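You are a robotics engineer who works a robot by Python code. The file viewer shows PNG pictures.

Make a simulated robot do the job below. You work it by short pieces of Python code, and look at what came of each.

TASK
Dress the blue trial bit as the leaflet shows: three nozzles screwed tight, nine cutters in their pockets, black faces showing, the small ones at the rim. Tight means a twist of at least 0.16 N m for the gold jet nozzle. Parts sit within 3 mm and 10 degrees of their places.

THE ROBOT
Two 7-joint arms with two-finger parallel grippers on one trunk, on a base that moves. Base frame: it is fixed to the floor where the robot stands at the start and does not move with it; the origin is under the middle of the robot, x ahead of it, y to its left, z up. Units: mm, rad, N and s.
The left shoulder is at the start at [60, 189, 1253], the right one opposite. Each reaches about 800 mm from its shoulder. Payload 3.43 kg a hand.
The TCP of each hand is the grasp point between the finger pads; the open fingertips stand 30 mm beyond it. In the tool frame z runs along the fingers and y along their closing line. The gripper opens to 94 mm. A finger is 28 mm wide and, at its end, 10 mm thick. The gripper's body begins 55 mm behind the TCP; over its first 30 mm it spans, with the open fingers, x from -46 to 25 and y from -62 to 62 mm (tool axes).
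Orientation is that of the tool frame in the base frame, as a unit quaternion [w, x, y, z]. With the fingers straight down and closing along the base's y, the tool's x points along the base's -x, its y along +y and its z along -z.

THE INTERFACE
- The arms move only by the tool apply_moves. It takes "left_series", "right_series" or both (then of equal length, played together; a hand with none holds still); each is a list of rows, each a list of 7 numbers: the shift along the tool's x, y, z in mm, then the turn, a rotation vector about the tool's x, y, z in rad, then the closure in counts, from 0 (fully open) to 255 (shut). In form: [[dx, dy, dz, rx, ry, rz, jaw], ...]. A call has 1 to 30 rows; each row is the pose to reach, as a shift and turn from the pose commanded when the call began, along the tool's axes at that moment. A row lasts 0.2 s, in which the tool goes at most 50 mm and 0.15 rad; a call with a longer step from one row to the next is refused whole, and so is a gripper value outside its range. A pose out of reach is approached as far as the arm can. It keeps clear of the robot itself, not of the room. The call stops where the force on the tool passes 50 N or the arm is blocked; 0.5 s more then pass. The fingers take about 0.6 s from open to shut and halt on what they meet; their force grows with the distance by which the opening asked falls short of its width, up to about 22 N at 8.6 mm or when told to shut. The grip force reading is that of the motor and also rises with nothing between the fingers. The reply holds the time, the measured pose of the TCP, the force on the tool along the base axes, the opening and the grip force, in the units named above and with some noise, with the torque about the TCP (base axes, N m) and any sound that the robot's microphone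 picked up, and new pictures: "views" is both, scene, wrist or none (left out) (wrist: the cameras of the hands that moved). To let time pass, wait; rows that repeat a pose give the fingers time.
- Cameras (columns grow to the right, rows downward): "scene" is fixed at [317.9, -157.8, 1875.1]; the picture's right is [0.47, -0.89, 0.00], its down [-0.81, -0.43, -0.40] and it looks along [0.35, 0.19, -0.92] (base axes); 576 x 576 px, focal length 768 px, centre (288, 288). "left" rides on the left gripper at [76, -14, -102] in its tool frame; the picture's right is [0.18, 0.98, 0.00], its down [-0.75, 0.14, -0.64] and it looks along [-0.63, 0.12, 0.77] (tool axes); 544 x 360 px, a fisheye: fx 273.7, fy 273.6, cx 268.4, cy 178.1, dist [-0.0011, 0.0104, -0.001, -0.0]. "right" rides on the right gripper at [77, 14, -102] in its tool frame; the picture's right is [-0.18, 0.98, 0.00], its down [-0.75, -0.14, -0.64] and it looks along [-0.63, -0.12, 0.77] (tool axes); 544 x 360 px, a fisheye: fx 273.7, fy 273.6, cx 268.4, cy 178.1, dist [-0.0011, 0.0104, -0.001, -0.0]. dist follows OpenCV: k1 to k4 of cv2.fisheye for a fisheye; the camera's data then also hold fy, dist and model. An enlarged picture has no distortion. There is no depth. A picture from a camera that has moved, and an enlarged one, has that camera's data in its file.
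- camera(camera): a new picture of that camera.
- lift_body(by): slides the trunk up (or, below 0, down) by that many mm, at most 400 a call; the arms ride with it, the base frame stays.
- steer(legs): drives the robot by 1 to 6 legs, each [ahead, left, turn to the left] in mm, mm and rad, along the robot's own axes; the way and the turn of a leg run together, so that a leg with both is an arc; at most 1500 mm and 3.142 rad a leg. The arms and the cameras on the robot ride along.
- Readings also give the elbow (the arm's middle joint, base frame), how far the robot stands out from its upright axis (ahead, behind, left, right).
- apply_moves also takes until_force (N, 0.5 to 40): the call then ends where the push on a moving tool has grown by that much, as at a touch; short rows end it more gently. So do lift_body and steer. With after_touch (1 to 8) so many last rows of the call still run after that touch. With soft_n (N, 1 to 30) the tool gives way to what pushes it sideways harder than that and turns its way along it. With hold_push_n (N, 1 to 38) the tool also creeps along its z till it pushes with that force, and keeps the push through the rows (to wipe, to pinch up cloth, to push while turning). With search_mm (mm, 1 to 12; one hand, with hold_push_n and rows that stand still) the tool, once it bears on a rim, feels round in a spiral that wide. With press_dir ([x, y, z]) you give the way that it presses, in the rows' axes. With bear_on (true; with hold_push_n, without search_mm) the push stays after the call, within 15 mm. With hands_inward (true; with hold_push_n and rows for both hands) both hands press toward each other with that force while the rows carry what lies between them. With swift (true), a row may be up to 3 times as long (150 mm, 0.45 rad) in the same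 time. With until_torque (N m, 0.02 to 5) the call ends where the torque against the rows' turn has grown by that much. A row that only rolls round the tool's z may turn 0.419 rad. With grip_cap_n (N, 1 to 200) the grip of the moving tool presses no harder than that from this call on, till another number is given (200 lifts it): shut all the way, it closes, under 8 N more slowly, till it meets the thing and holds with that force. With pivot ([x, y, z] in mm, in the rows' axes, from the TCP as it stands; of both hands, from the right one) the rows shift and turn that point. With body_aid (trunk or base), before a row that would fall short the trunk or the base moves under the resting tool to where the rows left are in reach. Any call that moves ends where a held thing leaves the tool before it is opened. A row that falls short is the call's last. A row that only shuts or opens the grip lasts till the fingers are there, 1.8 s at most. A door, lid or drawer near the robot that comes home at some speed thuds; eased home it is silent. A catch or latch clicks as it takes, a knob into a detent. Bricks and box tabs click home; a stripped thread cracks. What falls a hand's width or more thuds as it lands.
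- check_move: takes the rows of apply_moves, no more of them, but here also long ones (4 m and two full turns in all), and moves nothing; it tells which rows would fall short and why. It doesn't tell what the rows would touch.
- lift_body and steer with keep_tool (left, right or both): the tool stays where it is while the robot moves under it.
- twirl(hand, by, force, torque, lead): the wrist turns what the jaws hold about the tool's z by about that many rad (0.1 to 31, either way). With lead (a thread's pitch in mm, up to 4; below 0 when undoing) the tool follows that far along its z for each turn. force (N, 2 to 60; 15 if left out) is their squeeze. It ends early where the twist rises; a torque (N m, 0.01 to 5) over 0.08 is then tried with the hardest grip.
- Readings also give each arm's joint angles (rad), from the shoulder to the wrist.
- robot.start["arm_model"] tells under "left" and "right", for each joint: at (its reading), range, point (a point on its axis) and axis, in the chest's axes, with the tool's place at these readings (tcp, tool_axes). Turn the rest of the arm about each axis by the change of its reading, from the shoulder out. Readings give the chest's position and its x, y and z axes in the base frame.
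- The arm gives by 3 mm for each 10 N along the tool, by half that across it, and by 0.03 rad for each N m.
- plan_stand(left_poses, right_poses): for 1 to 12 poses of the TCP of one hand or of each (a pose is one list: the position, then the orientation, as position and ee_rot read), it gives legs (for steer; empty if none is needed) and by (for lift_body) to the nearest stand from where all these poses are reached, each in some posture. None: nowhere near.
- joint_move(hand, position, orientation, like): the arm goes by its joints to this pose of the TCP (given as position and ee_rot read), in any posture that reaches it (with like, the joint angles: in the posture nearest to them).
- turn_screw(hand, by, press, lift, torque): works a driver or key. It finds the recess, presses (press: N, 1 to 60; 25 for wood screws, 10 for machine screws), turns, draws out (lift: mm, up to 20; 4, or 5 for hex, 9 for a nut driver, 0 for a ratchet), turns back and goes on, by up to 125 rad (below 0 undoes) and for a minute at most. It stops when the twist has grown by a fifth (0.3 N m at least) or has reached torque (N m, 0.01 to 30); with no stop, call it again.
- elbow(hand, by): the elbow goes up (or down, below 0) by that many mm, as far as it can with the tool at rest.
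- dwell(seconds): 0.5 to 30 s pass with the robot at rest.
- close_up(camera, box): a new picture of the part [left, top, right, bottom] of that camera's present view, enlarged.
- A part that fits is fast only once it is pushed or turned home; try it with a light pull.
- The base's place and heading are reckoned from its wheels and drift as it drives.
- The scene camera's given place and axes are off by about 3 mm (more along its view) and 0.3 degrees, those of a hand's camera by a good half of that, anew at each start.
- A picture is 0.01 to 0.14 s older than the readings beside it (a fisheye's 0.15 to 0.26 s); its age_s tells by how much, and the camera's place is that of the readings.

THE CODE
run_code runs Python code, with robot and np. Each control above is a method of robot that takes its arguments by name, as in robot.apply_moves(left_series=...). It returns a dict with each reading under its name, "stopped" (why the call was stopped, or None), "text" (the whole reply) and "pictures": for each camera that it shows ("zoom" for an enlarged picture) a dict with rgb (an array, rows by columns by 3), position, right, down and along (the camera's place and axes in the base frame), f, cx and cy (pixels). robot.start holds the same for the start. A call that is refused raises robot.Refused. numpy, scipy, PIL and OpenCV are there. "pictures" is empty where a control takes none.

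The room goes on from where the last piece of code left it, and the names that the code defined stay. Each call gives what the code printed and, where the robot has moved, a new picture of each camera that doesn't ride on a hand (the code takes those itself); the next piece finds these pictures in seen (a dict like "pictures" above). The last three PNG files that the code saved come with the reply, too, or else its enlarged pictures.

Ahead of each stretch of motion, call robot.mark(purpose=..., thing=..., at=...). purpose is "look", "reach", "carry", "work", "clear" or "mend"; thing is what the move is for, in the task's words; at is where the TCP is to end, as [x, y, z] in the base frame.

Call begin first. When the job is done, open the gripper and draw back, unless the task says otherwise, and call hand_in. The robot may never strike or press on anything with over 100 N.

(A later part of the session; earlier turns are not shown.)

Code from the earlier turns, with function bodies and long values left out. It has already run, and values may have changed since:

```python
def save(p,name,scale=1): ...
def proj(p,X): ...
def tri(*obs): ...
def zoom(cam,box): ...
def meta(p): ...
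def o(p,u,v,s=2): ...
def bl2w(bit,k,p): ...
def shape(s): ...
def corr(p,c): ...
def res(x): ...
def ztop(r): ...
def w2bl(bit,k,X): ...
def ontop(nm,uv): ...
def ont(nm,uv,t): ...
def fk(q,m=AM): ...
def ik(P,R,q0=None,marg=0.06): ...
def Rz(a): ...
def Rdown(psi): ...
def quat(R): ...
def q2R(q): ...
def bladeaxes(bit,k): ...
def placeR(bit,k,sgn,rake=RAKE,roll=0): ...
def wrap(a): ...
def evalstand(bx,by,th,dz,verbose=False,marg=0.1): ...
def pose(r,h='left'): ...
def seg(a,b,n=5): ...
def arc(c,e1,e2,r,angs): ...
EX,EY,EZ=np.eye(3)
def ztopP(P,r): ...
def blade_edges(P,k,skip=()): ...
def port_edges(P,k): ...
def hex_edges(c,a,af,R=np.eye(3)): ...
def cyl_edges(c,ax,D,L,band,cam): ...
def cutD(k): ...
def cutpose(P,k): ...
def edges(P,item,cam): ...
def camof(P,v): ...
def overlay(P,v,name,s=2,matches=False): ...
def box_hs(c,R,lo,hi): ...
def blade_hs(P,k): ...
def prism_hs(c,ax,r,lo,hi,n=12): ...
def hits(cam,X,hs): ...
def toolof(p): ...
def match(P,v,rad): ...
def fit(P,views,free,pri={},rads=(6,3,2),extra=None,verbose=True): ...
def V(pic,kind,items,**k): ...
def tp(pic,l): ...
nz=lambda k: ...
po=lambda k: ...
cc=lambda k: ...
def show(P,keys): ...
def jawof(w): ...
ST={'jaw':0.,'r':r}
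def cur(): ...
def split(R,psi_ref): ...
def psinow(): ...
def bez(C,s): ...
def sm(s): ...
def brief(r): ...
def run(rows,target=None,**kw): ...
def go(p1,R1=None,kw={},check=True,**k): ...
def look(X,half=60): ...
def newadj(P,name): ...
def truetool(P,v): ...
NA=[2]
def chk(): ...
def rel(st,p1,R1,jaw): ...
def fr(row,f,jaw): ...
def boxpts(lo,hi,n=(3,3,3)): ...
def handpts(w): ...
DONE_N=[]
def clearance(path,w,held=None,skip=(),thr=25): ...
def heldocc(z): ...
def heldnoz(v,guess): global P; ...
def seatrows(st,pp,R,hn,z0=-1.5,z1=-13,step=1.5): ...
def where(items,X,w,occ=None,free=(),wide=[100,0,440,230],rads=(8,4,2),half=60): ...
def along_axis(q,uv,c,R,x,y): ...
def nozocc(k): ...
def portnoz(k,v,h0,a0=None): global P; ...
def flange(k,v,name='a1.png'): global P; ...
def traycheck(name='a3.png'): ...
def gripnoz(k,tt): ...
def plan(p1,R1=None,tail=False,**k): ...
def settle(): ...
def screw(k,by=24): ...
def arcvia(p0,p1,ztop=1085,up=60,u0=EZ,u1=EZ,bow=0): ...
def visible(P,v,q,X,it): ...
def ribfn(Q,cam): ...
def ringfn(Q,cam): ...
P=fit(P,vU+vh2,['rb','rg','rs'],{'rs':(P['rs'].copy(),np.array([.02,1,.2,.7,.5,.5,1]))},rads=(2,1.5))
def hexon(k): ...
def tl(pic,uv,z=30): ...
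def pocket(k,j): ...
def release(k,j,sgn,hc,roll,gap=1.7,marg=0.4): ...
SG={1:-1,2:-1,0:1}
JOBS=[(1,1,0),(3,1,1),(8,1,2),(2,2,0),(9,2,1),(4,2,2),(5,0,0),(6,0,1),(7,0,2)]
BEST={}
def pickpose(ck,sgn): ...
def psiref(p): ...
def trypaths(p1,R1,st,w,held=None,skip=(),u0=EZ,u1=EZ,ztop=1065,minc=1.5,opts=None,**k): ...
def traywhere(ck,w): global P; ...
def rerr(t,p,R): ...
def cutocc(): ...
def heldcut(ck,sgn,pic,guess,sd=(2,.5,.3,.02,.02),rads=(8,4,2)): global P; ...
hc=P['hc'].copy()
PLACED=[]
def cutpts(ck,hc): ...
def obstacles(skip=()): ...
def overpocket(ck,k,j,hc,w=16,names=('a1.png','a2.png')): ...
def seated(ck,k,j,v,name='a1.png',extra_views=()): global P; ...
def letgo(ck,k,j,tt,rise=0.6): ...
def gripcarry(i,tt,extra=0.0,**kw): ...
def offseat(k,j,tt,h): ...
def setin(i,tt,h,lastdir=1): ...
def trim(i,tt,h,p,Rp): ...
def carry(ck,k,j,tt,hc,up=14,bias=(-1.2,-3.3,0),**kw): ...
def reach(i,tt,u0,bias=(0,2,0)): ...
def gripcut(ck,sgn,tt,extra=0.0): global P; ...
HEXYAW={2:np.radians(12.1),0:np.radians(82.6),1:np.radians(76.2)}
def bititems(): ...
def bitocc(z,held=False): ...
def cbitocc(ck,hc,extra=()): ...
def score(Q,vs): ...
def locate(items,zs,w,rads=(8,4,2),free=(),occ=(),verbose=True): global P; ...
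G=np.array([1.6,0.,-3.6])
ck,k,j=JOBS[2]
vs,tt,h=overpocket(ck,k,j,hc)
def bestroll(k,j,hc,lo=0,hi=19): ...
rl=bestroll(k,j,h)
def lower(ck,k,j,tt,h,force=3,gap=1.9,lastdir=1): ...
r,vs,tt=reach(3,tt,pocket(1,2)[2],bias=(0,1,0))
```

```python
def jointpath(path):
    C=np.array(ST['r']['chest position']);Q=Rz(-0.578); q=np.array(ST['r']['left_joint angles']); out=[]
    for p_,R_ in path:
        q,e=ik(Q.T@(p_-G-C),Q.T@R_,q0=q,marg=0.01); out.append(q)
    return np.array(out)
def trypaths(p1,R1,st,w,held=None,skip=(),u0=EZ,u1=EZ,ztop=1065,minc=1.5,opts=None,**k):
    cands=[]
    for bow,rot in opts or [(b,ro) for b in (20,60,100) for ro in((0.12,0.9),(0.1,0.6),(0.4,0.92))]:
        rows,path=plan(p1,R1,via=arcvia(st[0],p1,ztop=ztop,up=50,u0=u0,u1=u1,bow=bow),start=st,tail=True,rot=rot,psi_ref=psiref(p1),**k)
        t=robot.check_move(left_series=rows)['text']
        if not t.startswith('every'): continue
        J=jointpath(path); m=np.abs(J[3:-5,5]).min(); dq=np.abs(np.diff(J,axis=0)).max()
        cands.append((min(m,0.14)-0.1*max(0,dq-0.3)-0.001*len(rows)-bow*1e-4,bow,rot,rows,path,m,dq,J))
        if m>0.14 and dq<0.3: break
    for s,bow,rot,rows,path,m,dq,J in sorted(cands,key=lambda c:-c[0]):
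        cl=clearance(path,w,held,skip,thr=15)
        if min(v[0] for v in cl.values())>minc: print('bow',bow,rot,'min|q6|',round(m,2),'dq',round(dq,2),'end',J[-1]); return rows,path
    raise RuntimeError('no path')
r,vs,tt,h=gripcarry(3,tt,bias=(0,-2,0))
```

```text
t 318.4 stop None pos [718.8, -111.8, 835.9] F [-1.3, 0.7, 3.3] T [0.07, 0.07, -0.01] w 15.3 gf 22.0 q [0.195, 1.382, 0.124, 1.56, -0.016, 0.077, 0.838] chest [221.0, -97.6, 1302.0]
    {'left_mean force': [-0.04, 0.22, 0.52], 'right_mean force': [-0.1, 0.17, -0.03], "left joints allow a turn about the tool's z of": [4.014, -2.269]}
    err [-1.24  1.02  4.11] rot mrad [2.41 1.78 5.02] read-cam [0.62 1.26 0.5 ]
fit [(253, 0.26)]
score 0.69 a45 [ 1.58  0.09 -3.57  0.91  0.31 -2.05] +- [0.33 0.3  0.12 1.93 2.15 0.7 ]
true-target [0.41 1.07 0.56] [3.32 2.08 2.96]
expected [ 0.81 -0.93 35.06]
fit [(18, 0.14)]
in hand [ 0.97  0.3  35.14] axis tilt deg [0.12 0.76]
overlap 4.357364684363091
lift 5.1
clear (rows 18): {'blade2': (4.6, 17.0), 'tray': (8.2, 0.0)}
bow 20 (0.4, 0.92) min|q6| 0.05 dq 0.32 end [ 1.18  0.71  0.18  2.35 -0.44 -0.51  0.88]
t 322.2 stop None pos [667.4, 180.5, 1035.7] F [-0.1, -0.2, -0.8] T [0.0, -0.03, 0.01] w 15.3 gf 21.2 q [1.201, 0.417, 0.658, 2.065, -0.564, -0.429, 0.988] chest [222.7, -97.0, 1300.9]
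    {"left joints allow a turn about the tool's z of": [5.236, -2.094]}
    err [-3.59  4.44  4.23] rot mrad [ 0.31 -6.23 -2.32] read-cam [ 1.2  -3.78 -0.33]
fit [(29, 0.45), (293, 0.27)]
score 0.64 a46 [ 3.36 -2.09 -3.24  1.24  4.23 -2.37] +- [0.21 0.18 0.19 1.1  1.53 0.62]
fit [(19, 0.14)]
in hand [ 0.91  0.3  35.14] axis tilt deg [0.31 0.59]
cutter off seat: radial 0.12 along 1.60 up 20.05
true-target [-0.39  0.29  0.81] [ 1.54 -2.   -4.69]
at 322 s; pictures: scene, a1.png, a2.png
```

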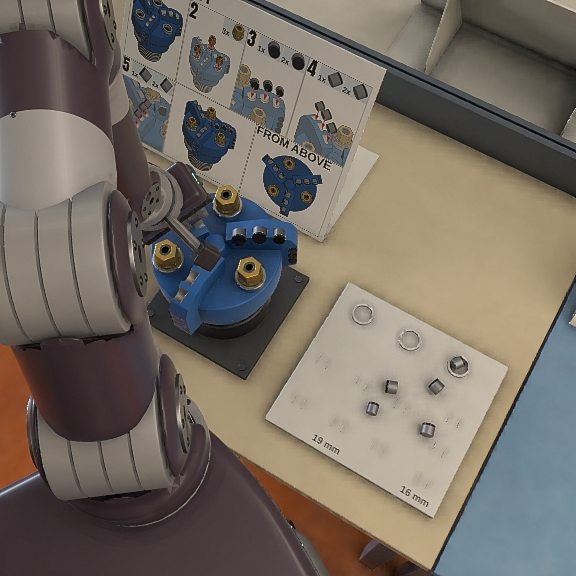

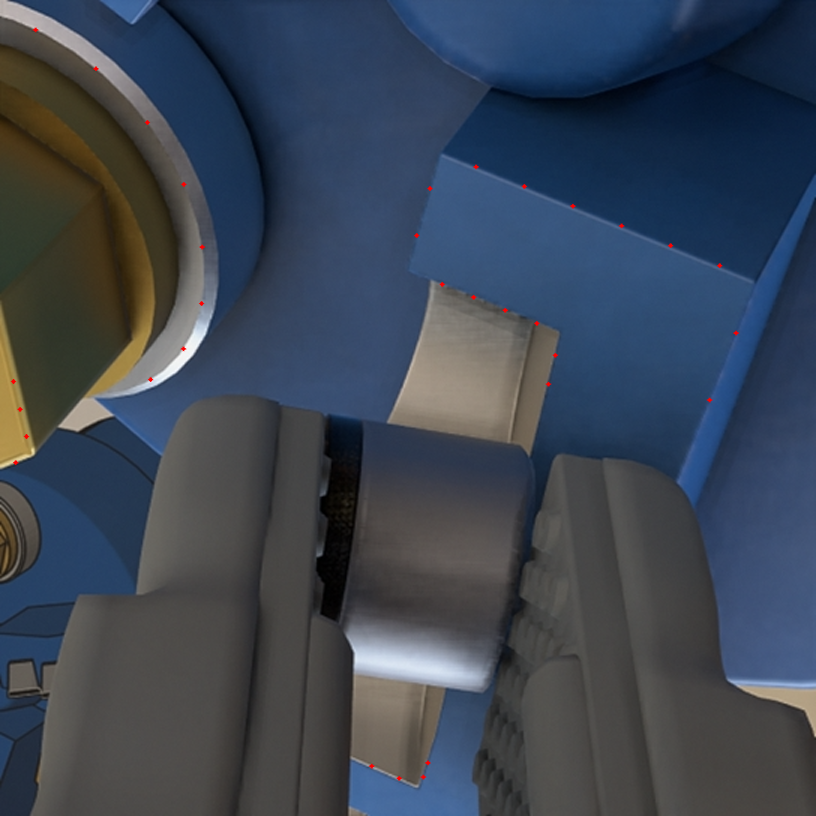

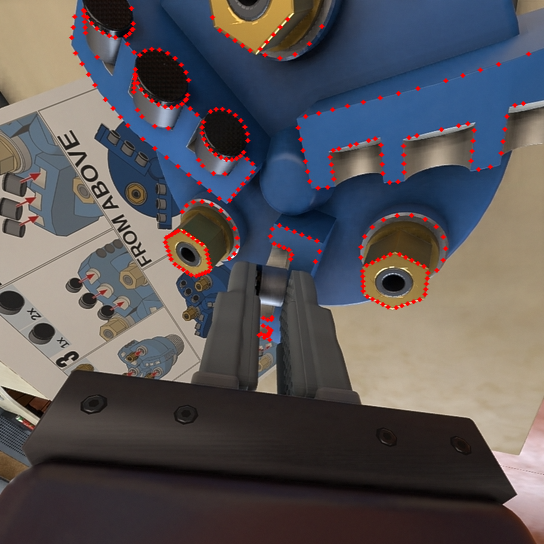

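```python
r,vs,tt=setin(3,tt,h)
```

```text
lift 5.1
t 324.4 stop stopped in row 8 (left hand): the force on the tool changed by as much as was asked; the commanded pose now lies on the row's line, as far along as the tool got pos [672.7, 177.3, 1020.1] F [-1.3, -1.5, 1.1] T [-0.04, 0.09, 0.03] w 15.3 gf 22.2 q [1.178, 0.459, 0.684, 2.019, -0.511, -0.445, 0.965] chest [222.5, -97.5, 1300.9]
    {"left joints allow a turn about the tool's z of": [5.061, -2.094], 'stopped in row 8 (left hand)': "the force on the tool changed by as much as was asked; the commanded pose now lies on the row's line, as far along as the tool got"}
    err [-0.94 -0.88  3.12] rot mrad [-2.24 -4.4   3.37] read-cam [-0.33 -0.95 -1.72]
fit [(24, 0.37), (299, 0.3)]
score 0.63 a47 [ 1.82  0.38 -3.19  3.23  3.54  0.94] +- [0.19 0.16 0.17 1.01 1.49 0.66]
fit [(20, 0.14)]
in hand [ 0.92  0.27 35.11] axis tilt deg [0.15 0.65]
cutter off seat: radial 0.21 along 2.40 up 4.91
true-target [ 0.53 -0.18 -0.06] [ 0.99 -0.87  4.31]
t 326.0 stop None pos [671.2, 179.3, 1028.3] F [0.4, -0.5, 0.9] T [-0.02, -0.04, -0.01] w 29.7 gf 0.0 q [1.187, 0.44, 0.667, 2.042, -0.539, -0.431, 0.986] chest [222.7, -97.2, 1300.9]
    {"left joints allow a turn about the tool's z of": [5.236, -2.094]}
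fit [(56, 0.41), (338, 0.27)]
score 0.61 a48 [ 4.68  0.79 -4.89  1.96  2.15 -2.04] +- [0.17 0.15 0.16 1.   1.33 0.63]
seat error radial/along/up [0.11 0.21 0.18] tilt deg [-0.58  0.35] score 27.9
at 326 s; pictures: scene, a2.png, a1.png
```

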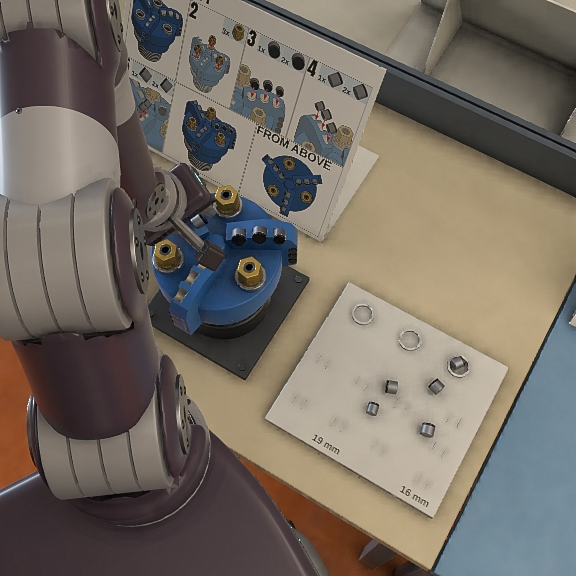

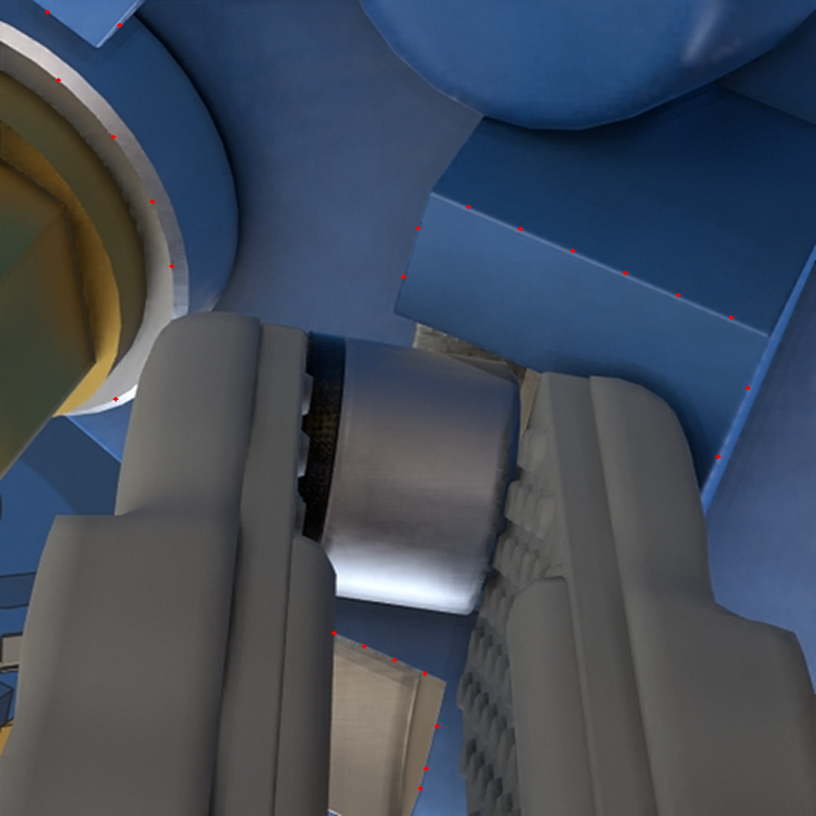

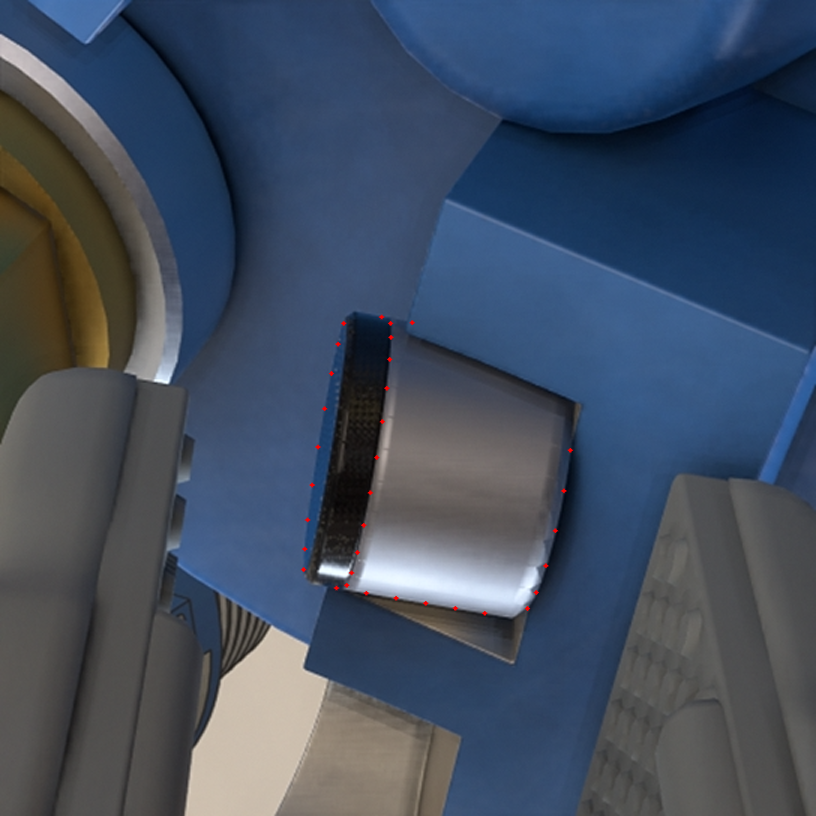

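```python
r,vs,tt=reach(4,tt,pocket(2,0)[2],bias=(0,1,0))
```

```text
tray match {'c4': 0.66, 'c5': 0.95, 'c6': 0.76, 'c7': 0.8, 'c9': 0.93}
clear (rows 20): {'blade2': (11.4, 0.0), 'noz0': (13.9, 0.0), 'c9': (12.0, 17.0), 'cut20': (12.7, 0.0)}
bow 100 (0.4, 0.92) min|q6| 0.03 dq 0.62 end [-0.18  1.28  0.2   1.66  2.85  0.   -0.31]
t 330.4 stop None pos [625.9, -213.1, 853.4] F [-0.3, -0.1, -0.3] T [-0.02, 0.0, 0.02] w 29.7 gf 0.1 q [-0.183, 1.227, 0.293, 1.616, 1.749, -0.007, 0.792] chest [221.7, -99.3, 1301.5]
    {"left joints allow a turn about the tool's z of": [6.283, -3.316]}
    err [-4.25 -1.71  5.13] rot mrad [ 2.11 -4.45 -8.17] read-cam [ 0.63 -1.32 -0.02]
fit [(185, 0.25), (12, 0.44)]
score 0.68 a49 [ 1.85 -1.81 -4.34  3.11 -0.5   0.19] +- [0.49 0.41 0.34 2.6  2.55 1.01]
fit [(40, 0.4)]
moved by [ 0.05 -0.03] -0.1
true-target [-2.36 -2.21  1.01] [ 5.23 -4.94 -7.99]
at 330 s; pictures: scene, a1.png, a2.png
```

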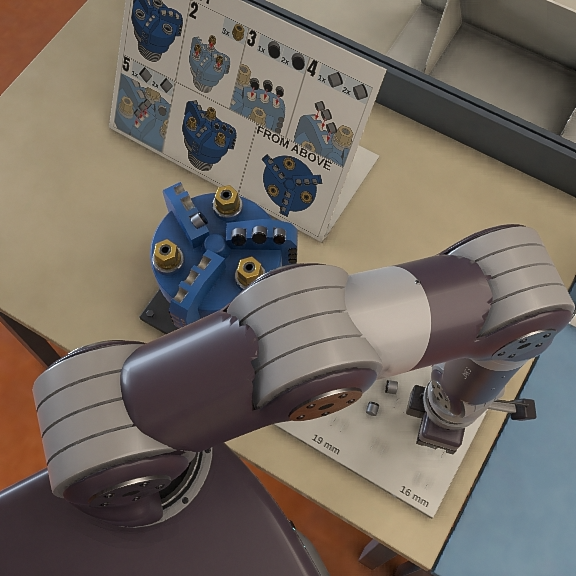

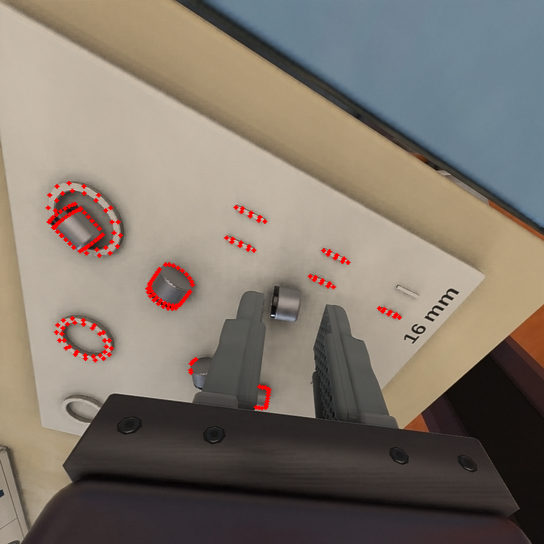

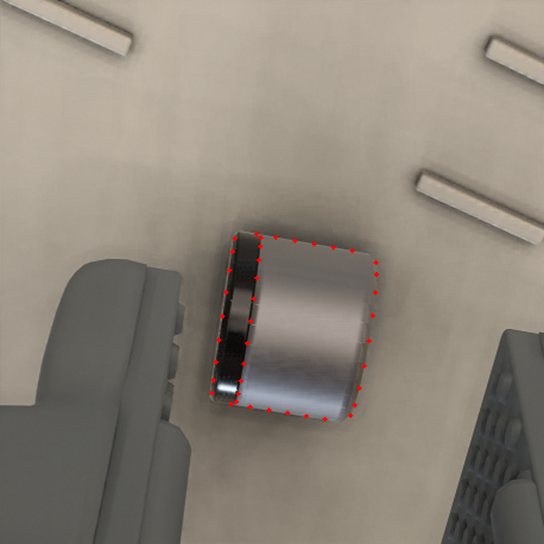

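```python
r,vs,tt,h=gripcarry(4,tt,extra=0.3,bias=(0,-2,0))
```

```text
t 332.6 stop None pos [630.0, -209.5, 833.7] F [0.2, -0.8, 0.0] T [-0.06, -0.06, 0.0] w 15.2 gf 22.0 q [-0.171, 1.281, 0.307, 1.548, 1.744, -0.005, 0.796] chest [221.9, -99.4, 1301.5]
    {'left_mean force': [0.54, -0.15, 0.33], 'right_mean force': [-0.07, -0.32, -0.07], "left joints allow a turn about the tool's z of": [6.283, -3.316]}
    err [-1.53  3.64  3.98] rot mrad [ 3.98 -3.94  3.75] read-cam [ 1.96 -2.03 -1.27]
fit [(186, 0.22)]
score 0.73 a50 [ 1.33 -3.26 -4.87  0.82  0.92  0.2 ] +- [0.49 0.36 0.36 2.55 2.63 1.37]
true-target [-0.31  0.45 -0.8 ] [ 4.81 -3.02  3.94]
expected [ 0.65 -0.08 33.4 ]
fit [(18, 0.14)]
in hand [ 0.78  0.32 33.13] axis tilt deg [-0.52  0.12]
overlap 6.374464404513269
lift 7.3
clear (rows 21): {'blade2': (6.7, 18.0), 'tray': (8.4, 0.0)}
bow 20 (0.1, 0.6) min|q6| 0.01 dq 0.76 end [ 1.28  0.26  0.94  1.62  1.14  0.34 -0.78]
t 337.8 stop None pos [686.4, 212.3, 1042.4] F [0.0, -0.2, -0.7] T [-0.03, -0.03, -0.01] w 15.1 gf 21.9 q [1.29, 0.257, 0.955, 1.6, 1.127, 0.354, -0.766] chest [221.6, -97.8, 1301.3]
    {"left joints allow a turn about the tool's z of": [2.793, -4.363]}
    err [-2.29  3.45  3.98] rot mrad [-5.12 -4.15  2.45] read-cam [ 1.41  0.82 -1.16]
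fit [(40, 0.5), (246, 0.28)]
score 0.57 a51 [ 3.19  1.6  -2.74  1.65  1.31 -1.26] +- [0.34 0.3  0.2  1.79 2.17 0.66]
fit [(17, 0.12)]
in hand [ 0.72  0.36 33.06] axis tilt deg [-0.1  -0.07]
cutter off seat: radial 3.12 along 1.32 up 22.88
true-target [0.85 3.13 1.26] [-3.47 -2.85  1.18]
at 338 s; pictures: scene, a1.png, a2.png
```

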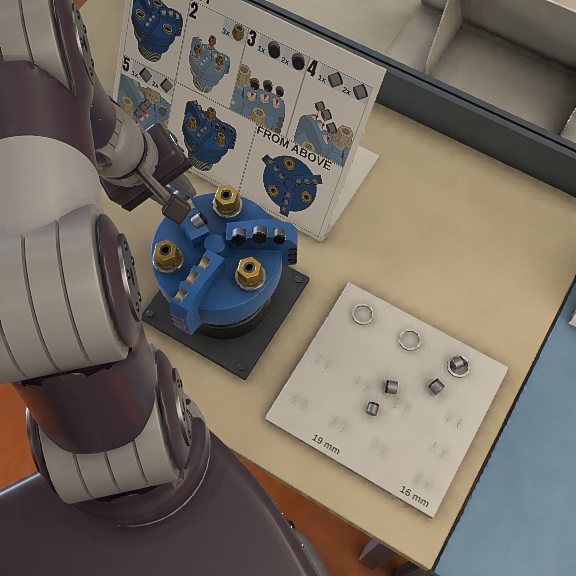

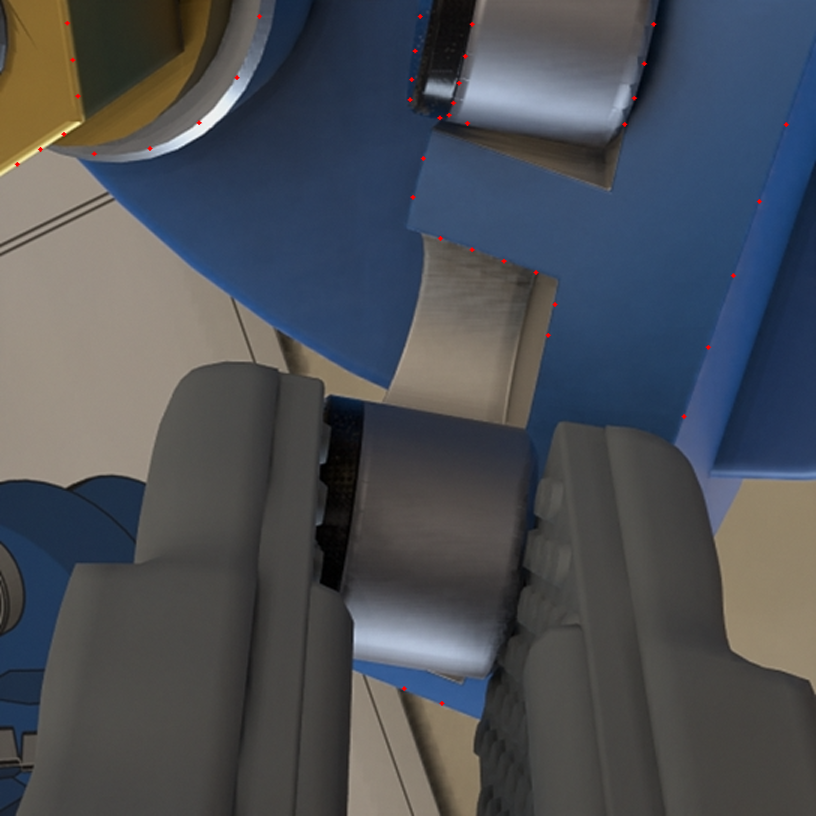

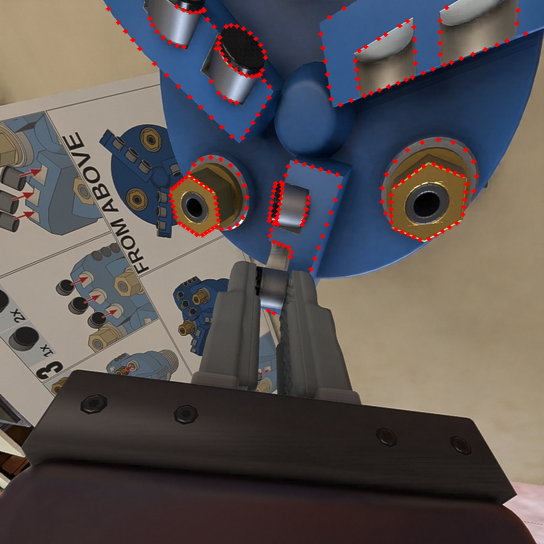

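```python
r,vs,tt=setin(4,tt,h)
```

```text
lift 7.3
t 339.7 stop None pos [689.0, 203.7, 1027.3] F [0.4, -1.2, 0.9] T [-0.01, 0.02, -0.02] w 15.1 gf 22.0 q [1.265, 0.271, 1.011, 1.548, 1.18, 0.333, -0.799] chest [221.0, -98.2, 1302.4]
    {"left joints allow a turn about the tool's z of": [2.618, -4.538]}
    err [-3.28 -1.3   2.7 ] rot mrad [ 0.41 -0.06  1.94] read-cam [ 0.77 -2.28 -1.84]
fit [(38, 0.38), (234, 0.29)]
score 0.58 a52 [ 3.24  0.12 -3.02  1.16  2.52 -1.62] +- [0.28 0.21 0.21 1.35 2.02 0.62]
fit [(18, 0.1)]
in hand [ 0.73  0.43 33.04] axis tilt deg [ 0.32 -0.22]
cutter off seat: radial -1.10 along 2.05 up 6.77
true-target [-0.18 -1.17 -0.4 ] [1.57 2.47 0.32]
t 341.6 stop None pos [688.5, 205.2, 1035.8] F [0.5, -0.6, -0.6] T [-0.01, -0.02, 0.02] w 29.6 gf 0.1 q [1.271, 0.262, 0.979, 1.581, 1.15, 0.335, -0.771] chest [221.0, -97.8, 1302.4]
    {"left joints allow a turn about the tool's z of": [2.793, -4.363]}
fit [(58, 0.55), (292, 0.27)]
score 0.53 a53 [ 2.63 -0.12 -2.02  1.46  1.04 -0.65] +- [0.26 0.21 0.17 1.28 1.77 0.54]
seat error radial/along/up [0.42 0.3  0.25] tilt deg [-1.09 -2.27] score 9.3
at 342 s; pictures: scene, a2.png, a1.png
```

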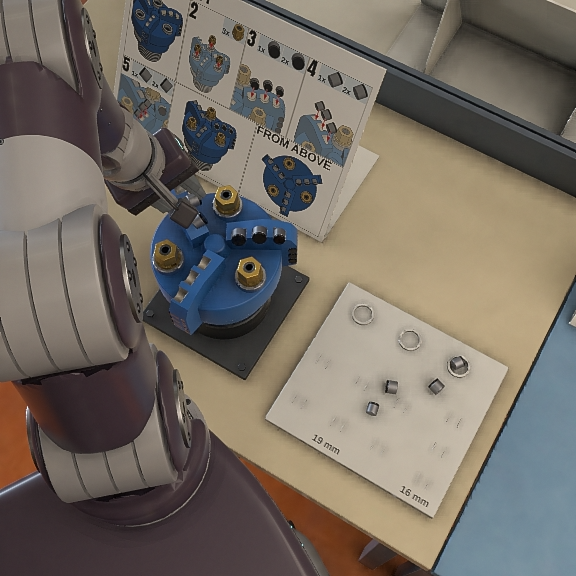

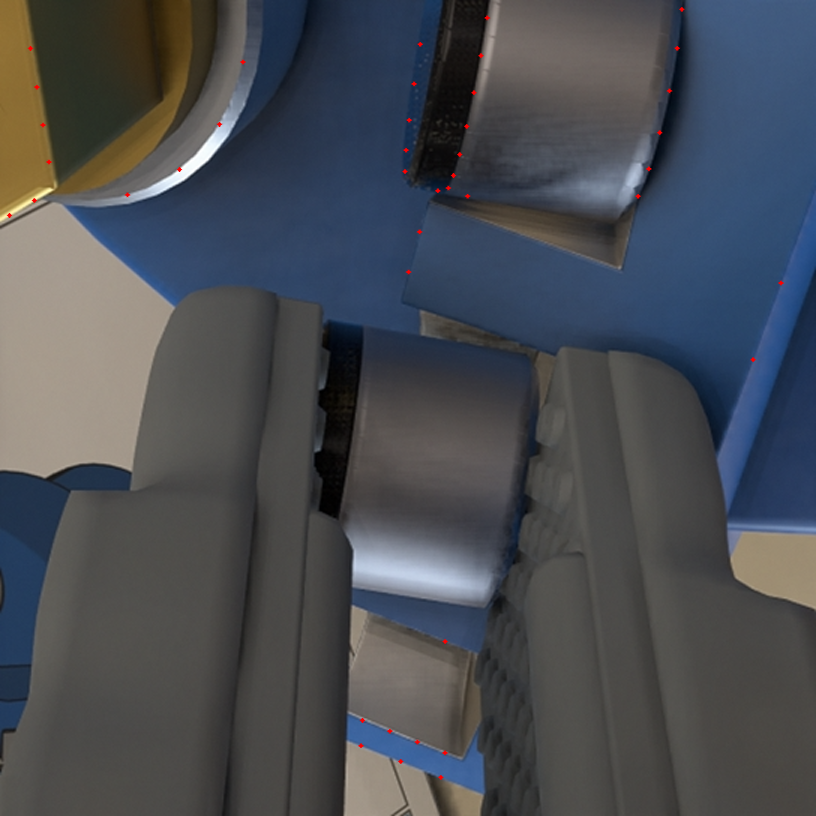

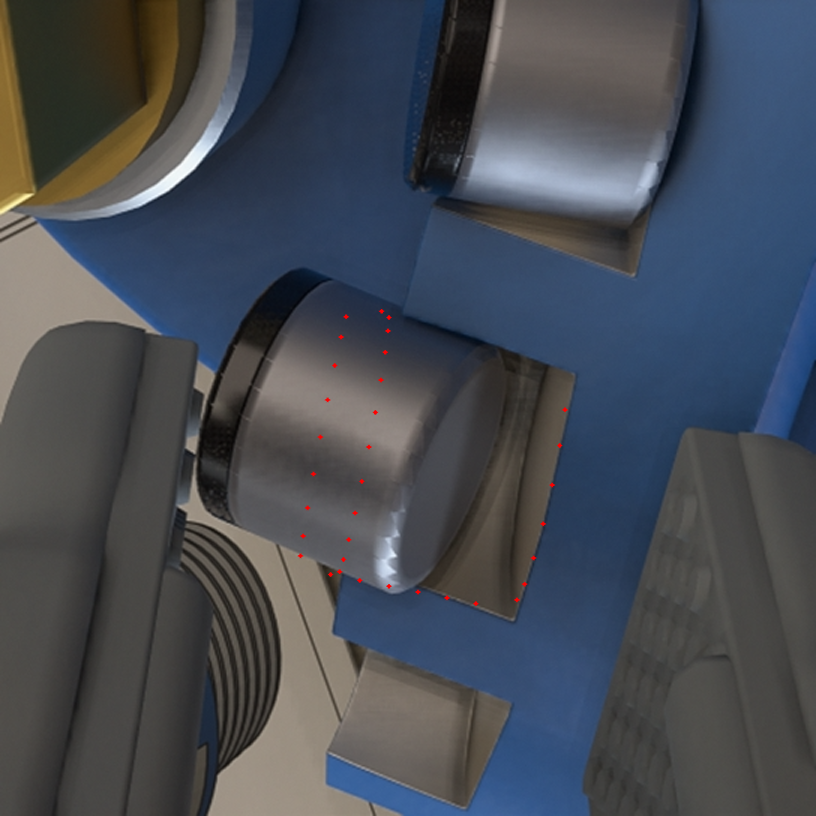

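```python
PLACED.remove((2,1))
W=robot.camera(camera='left')['pictures']['left']; 
Za=look(pocket(2,1)[0]+pocket(2,1)[1]*12,60); Sz=zoom('scene',[160,165,256,261])
save(Za,'a1.png',2); save(Sz,'a2.png',2); save(W,'a3.png',1.5)
```

```text
at 342 s; pictures: a1.png, a2.png, a3.png
```

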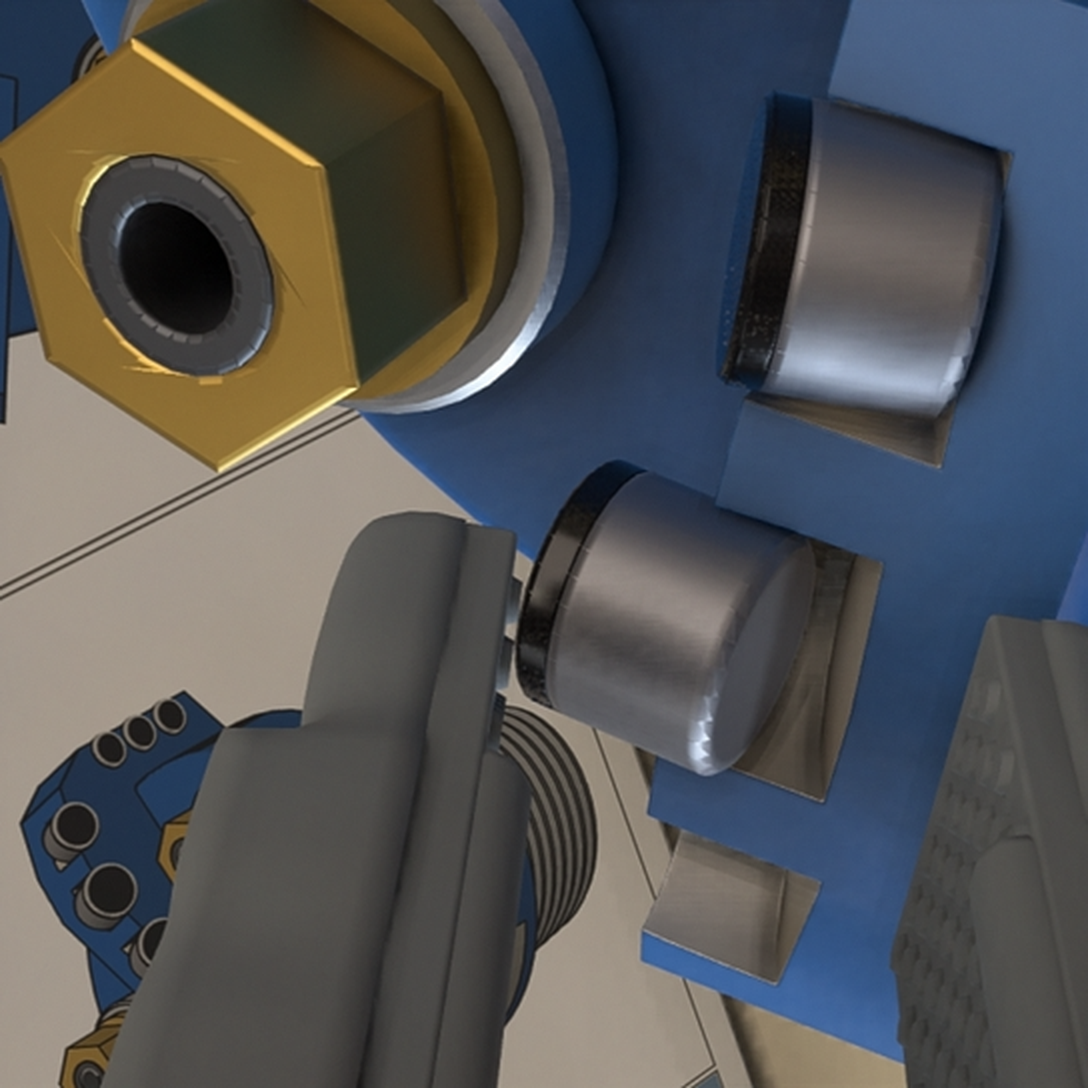

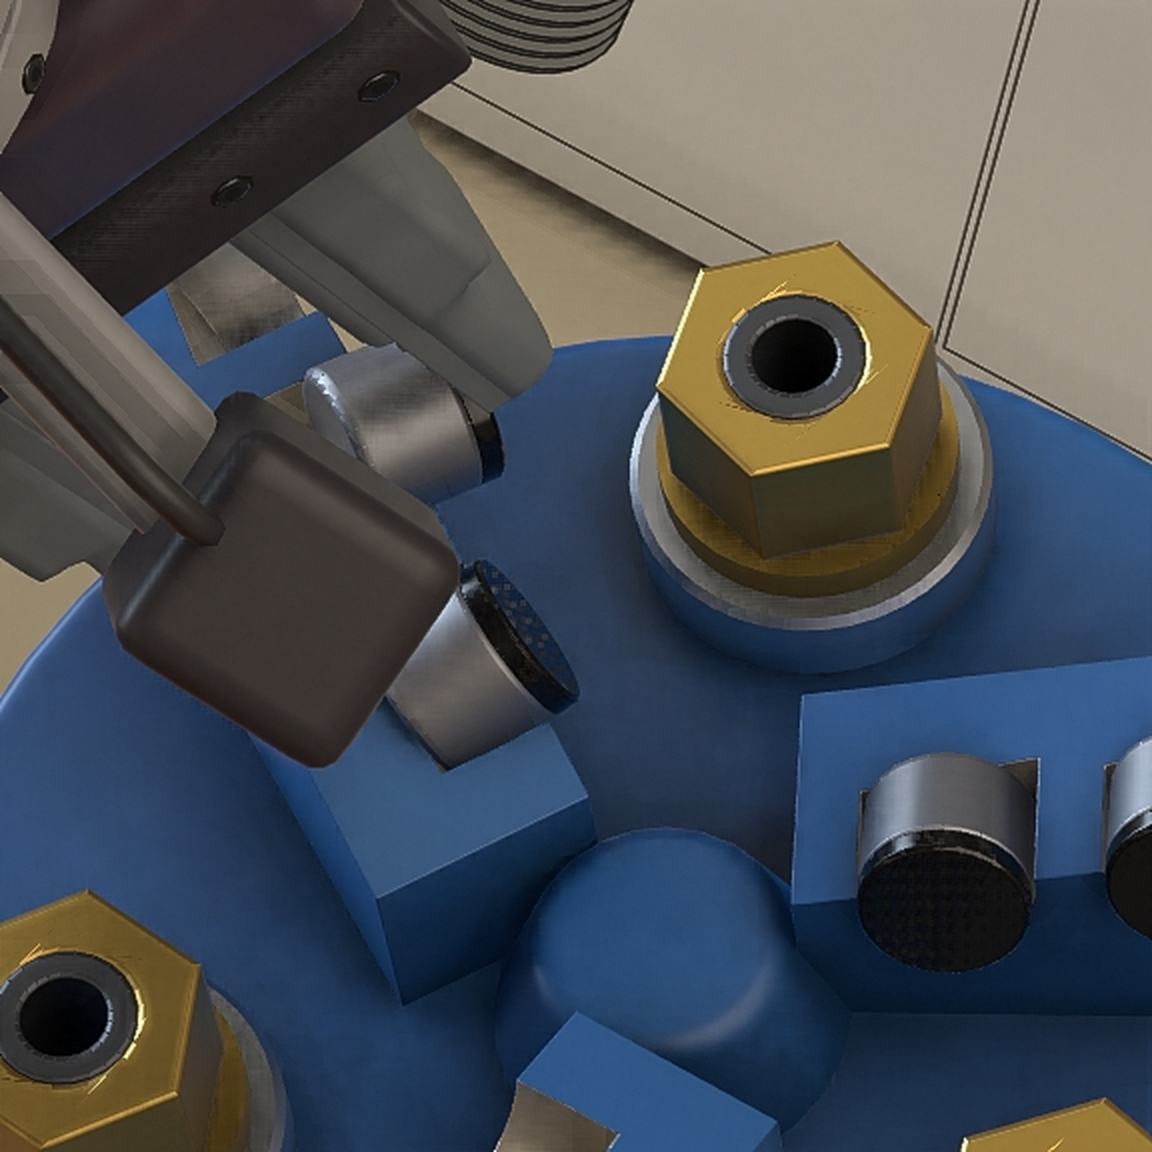

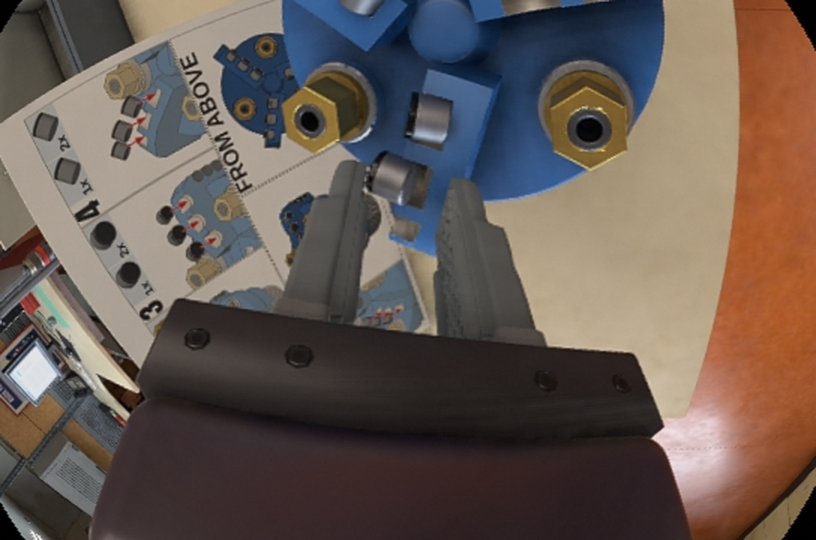

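```python
ck,k,j=JOBS[4]; c,ax,u,er=pocket(k,j); et=bladeaxes(P['bit'],k)[1]
Zb=zoom('left',[100,0,440,280]); Zc=look(c+ax*6+u*4,32)
vs=locate(bititems(),[Za,Zb],29.6,occ=cbitocc(ck,None)(Za)+[prism_hs(c+ax*6+u*4,ax,14,-14,14)]); tt=truetool(P,vs[0])
def tipfn(Q,cam):
    s=Q['tp']; a=et*np.cos(s[3])+EZ*np.sin(s[3])+er*s[4]; a/=np.linalg.norm(a); cc=bl2w(Q['bit'],k,s[:3])
    X,T=cyl_edges(cc,a,19,Q['cl'][0],Q['cl'][1],cam); return X,T
vA=V(Za,'hand',[('f',0,tipfn)],w=29.6,adj=vs[0]['adj'],noblade=True); vC=V(Zc,'hand',[('f',0,tipfn)],w=29.6,adj=vs[0]['adj'],noblade=True,sig=1.5)
c_,R_=tt
vS=V(Sz,'scene',[('f',0,tipfn)],noblade=True,occ=[box_hs(c_,R_,[58,-30,-125],[100,4,-85]),box_hs(c_,R_,[-14,-26,0],[14,-15,30])])
X0,e=tri((camof(P,vA),668/2,615/2),(camof(P,vS),403/2,428/2)); l0=w2bl(P['bit'],k,X0); print(l0,e)
best=None
for pit in (-10,-20,-30):
    Q=dict(P); Q['tp']=np.r_[l0,np.radians(pit),0]; Q=fit(Q,[vA,vS],['tp'],rads=(10,6,3,2),verbose=False); s=score(Q,[vA,vS]); print(pit,Q['tp'][:3],np.degrees(Q['tp'][3:]),s)
    if best is None or s>best[0]: best=(s,Q['tp'])
P['tp']=best[1]; overlay(P,vA,'a1.png',2); overlay(P,vS,'a2.png',2)
print('seat',w2bl(P['bit'],k,c),'pz',P['pz'][3*k+j])
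for sy in(-1,1):
    for sx in (-14,14): print('finger',sy,sx,w2bl(P['bit'],k,c_+R_@[sx,sy*14.8,30]),w2bl(P['bit'],k,c_+R_@[sx,sy*25.8,30]))
print('cutter in tool',R_.T@(bl2w(P['bit'],k,P['tp'][:3])-c_))
```

```text
fit [(77, 0.61), (258, 0.29)]
score 0.58 a54 [ 2.83  0.02 -2.07  0.56  2.   -0.39] +- [0.25 0.21 0.19 1.27 1.67 0.53]
[59.98  0.88 26.1 ] [0.02, 0.02]
-10 [61.57  1.24 24.23] [-5.22 -0.08] 0.7538222450611202
-20 [61.62  1.27 24.16] [-5.4  -0.02] 0.7500468852856382
-30 [59.83  1.25 27.36] [-27.02  10.7 ] 0.26356022779204674
seat [61.43 -4.71 23.17] pz 14.774279845366403
finger -1 -14 [74.38  5.44 46.03] [74.41 15.8  49.73]
finger -1 14 [46.44  6.16 44.27] [46.48 16.52 47.97]
finger 1 -14 [ 74.28 -22.44  36.08] [ 74.24 -32.8   32.39]
finger 1 14 [ 46.34 -21.72  34.33] [ 46.31 -32.08  30.63]
cutter in tool [ 0.04 -3.48 48.21]
at 342 s; pictures: a1.png, a2.png
```

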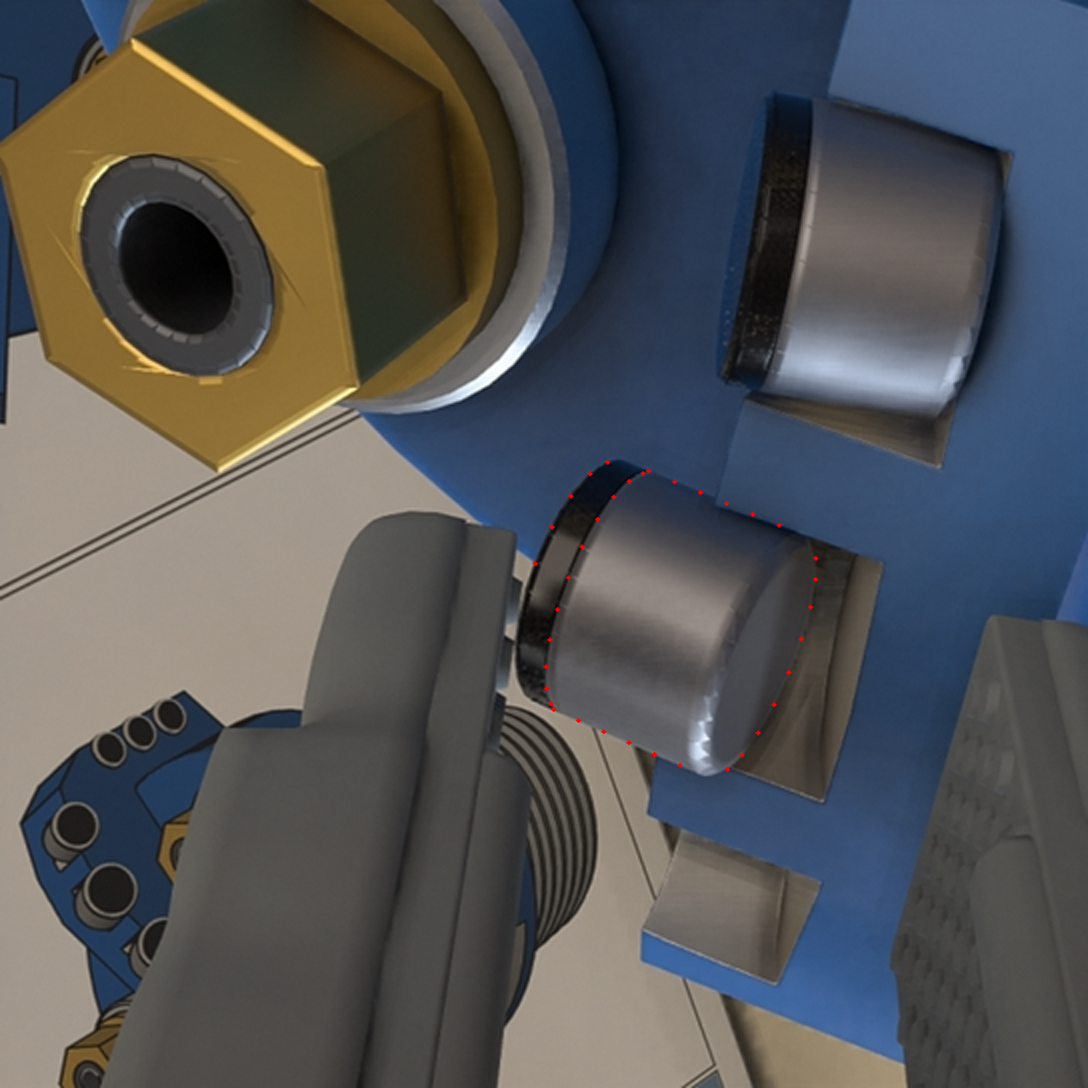

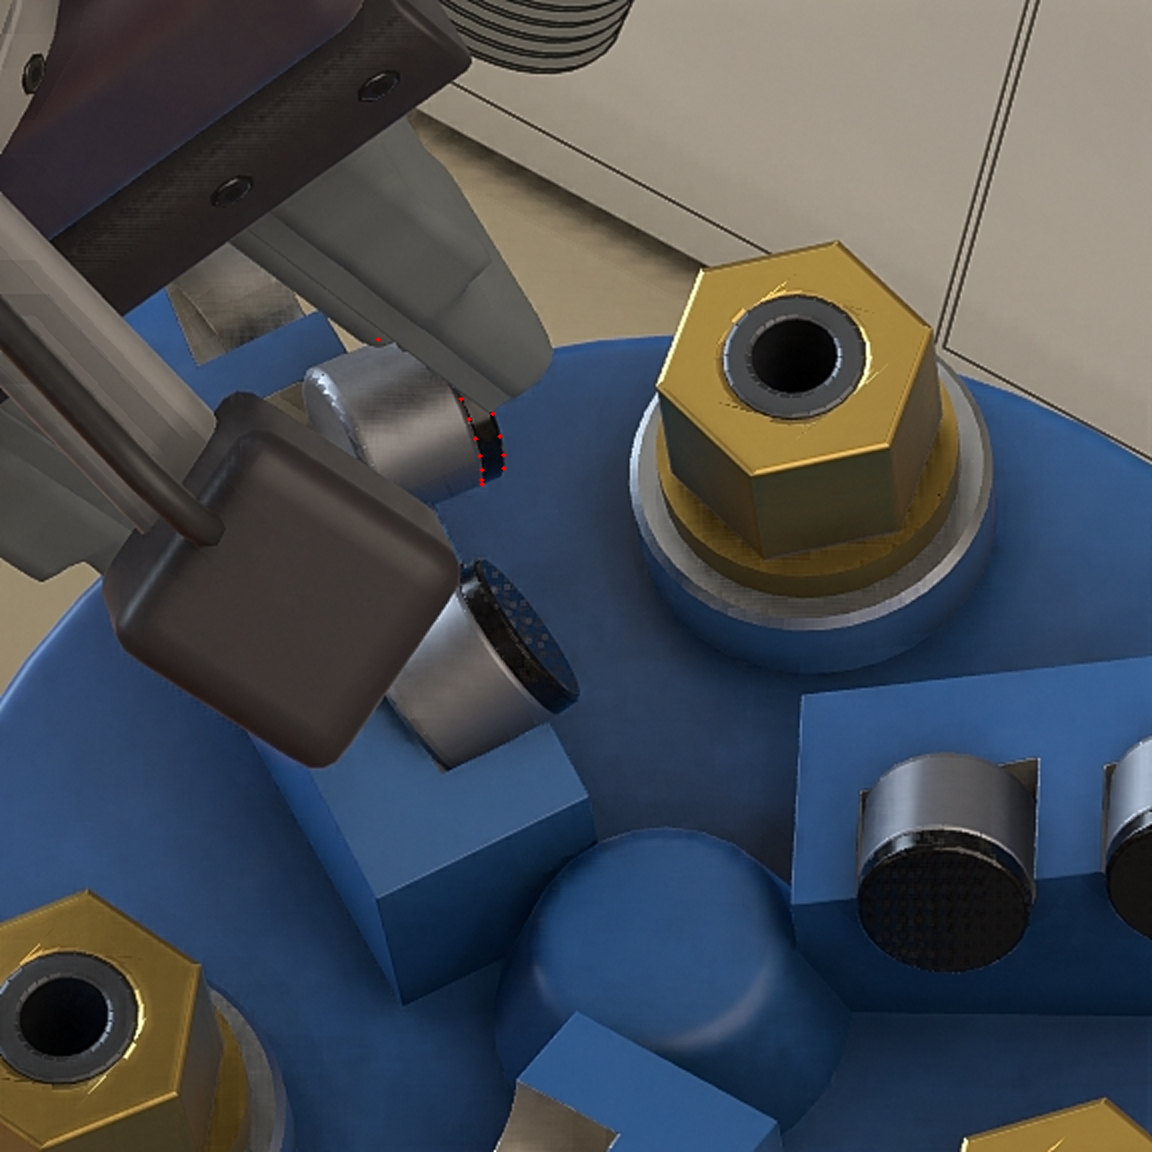

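```python
lip=bl2w(P['bit'],k,[P['pr'][3*k+j],0,P['pz'][3*k+j]]); Rn=tt[1]
def front_at(a,b,w): return lip+a*ax+b*u-Rn@np.array([0,-w/2,30])   # TCP for front pad tip at (a along, b up) from the lip
d0=tt[0]+Rn@[0,-14.8,30]-lip; print('now',d0@er,d0@ax,d0@u)
seq=[(17.5,26.5,38),(19.5,25,48),(19.5,20,50),(19.5,13,50),(19.5,9.2,50),(19.3,8.5,50),(19.2,8.4,50)]
path=[(front_at(*s),Rn) for s in seq]
for (pp_,R_),s in zip(path,seq):
    X=pp_+handpts(s[2])@R_.T; print(s,{n:round(float((X@N.T-d).max(1).min()),1) for n,(N,d) in obstacles().items() if (X@N.T-d).max(1).min()<12})
rows=[rel(tt,pp_,R_,jawof(s[2])) for (pp_,R_),s in zip(path,seq)]
robot.mark(purpose='mend',thing='large cutter',at=path[-1][0].round().tolist())
r=run(rows,path[-1])
Za=look(c+ax*6,55); Zb=zoom('left',[100,0,440,280])
vs=locate(bititems(),[Za,Zb],r['left_width'],occ=cbitocc(ck,None)(Za)+[prism_hs(c+ax*6+u*2,ax,13,-13,13)]); tt=truetool(P,vs[0])
d0=tt[0]+tt[1]@[0,-r['left_width']/2,30]-lip; print('now',d0@er,d0@ax,d0@u)
vA=V(Za,'hand',[('f',0,tipfn)],w=r['left_width'],adj=vs[0]['adj'],noblade=True)
P=fit(P,[vA],['tp'],{'tp':(P['tp'].copy(),np.array([.5,3,.5,.2,.05]))},rads=(6,3,2)); print(P['tp'][:3],np.degrees(P['tp'][3:])); overlay(P,vA,'a1.png',1.5)
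```

```text
now -1.023573195873492 15.838368913503485 26.563602934543898
(17.5, 26.5, 38) {'blade2': 7.3}
(19.5, 25, 48) {'blade2': 9.4}
(19.5, 20, 50) {'blade2': 9.6}
(19.5, 13, 50) {'blade2': 7.2, 'noz2': 8.5}
(19.5, 9.2, 50) {'blade2': 5.9, 'noz2': 5.8}
(19.3, 8.5, 50) {'blade2': 5.8, 'noz2': 5.7}
(19.2, 8.4, 50) {'blade2': 5.9, 'noz2': 5.7}
t 343.1 stop None pos [688.4, 207.5, 1016.6] F [-0.3, -0.1, 0.1] T [0.0, -0.02, 0.01] w 50.1 gf 0.2 q [1.272, 0.295, 1.044, 1.503, 1.197, 0.33, -0.824] chest [221.0, -97.8, 1302.4]
    {"left joints allow a turn about the tool's z of": [2.618, -4.538]}
    err [-2.38 -0.07  2.55] rot mrad [-1.51 -0.42 -0.67] read-cam [ 1.29 -0.36  0.43]
fit [(57, 0.68), (266, 0.27)]
score 0.58 a55 [ 3.17  0.15 -2.05 -0.27  1.6  -1.12] +- [0.21 0.17 0.17 1.2  1.65 0.54]
now 0.2644312665124395 19.95009064378529 8.549133838698456
fit [(39, 0.26)]
[61.55  1.33 24.26] [-5.29 -0.1 ]
at 343 s; pictures: scene, a1.png
```

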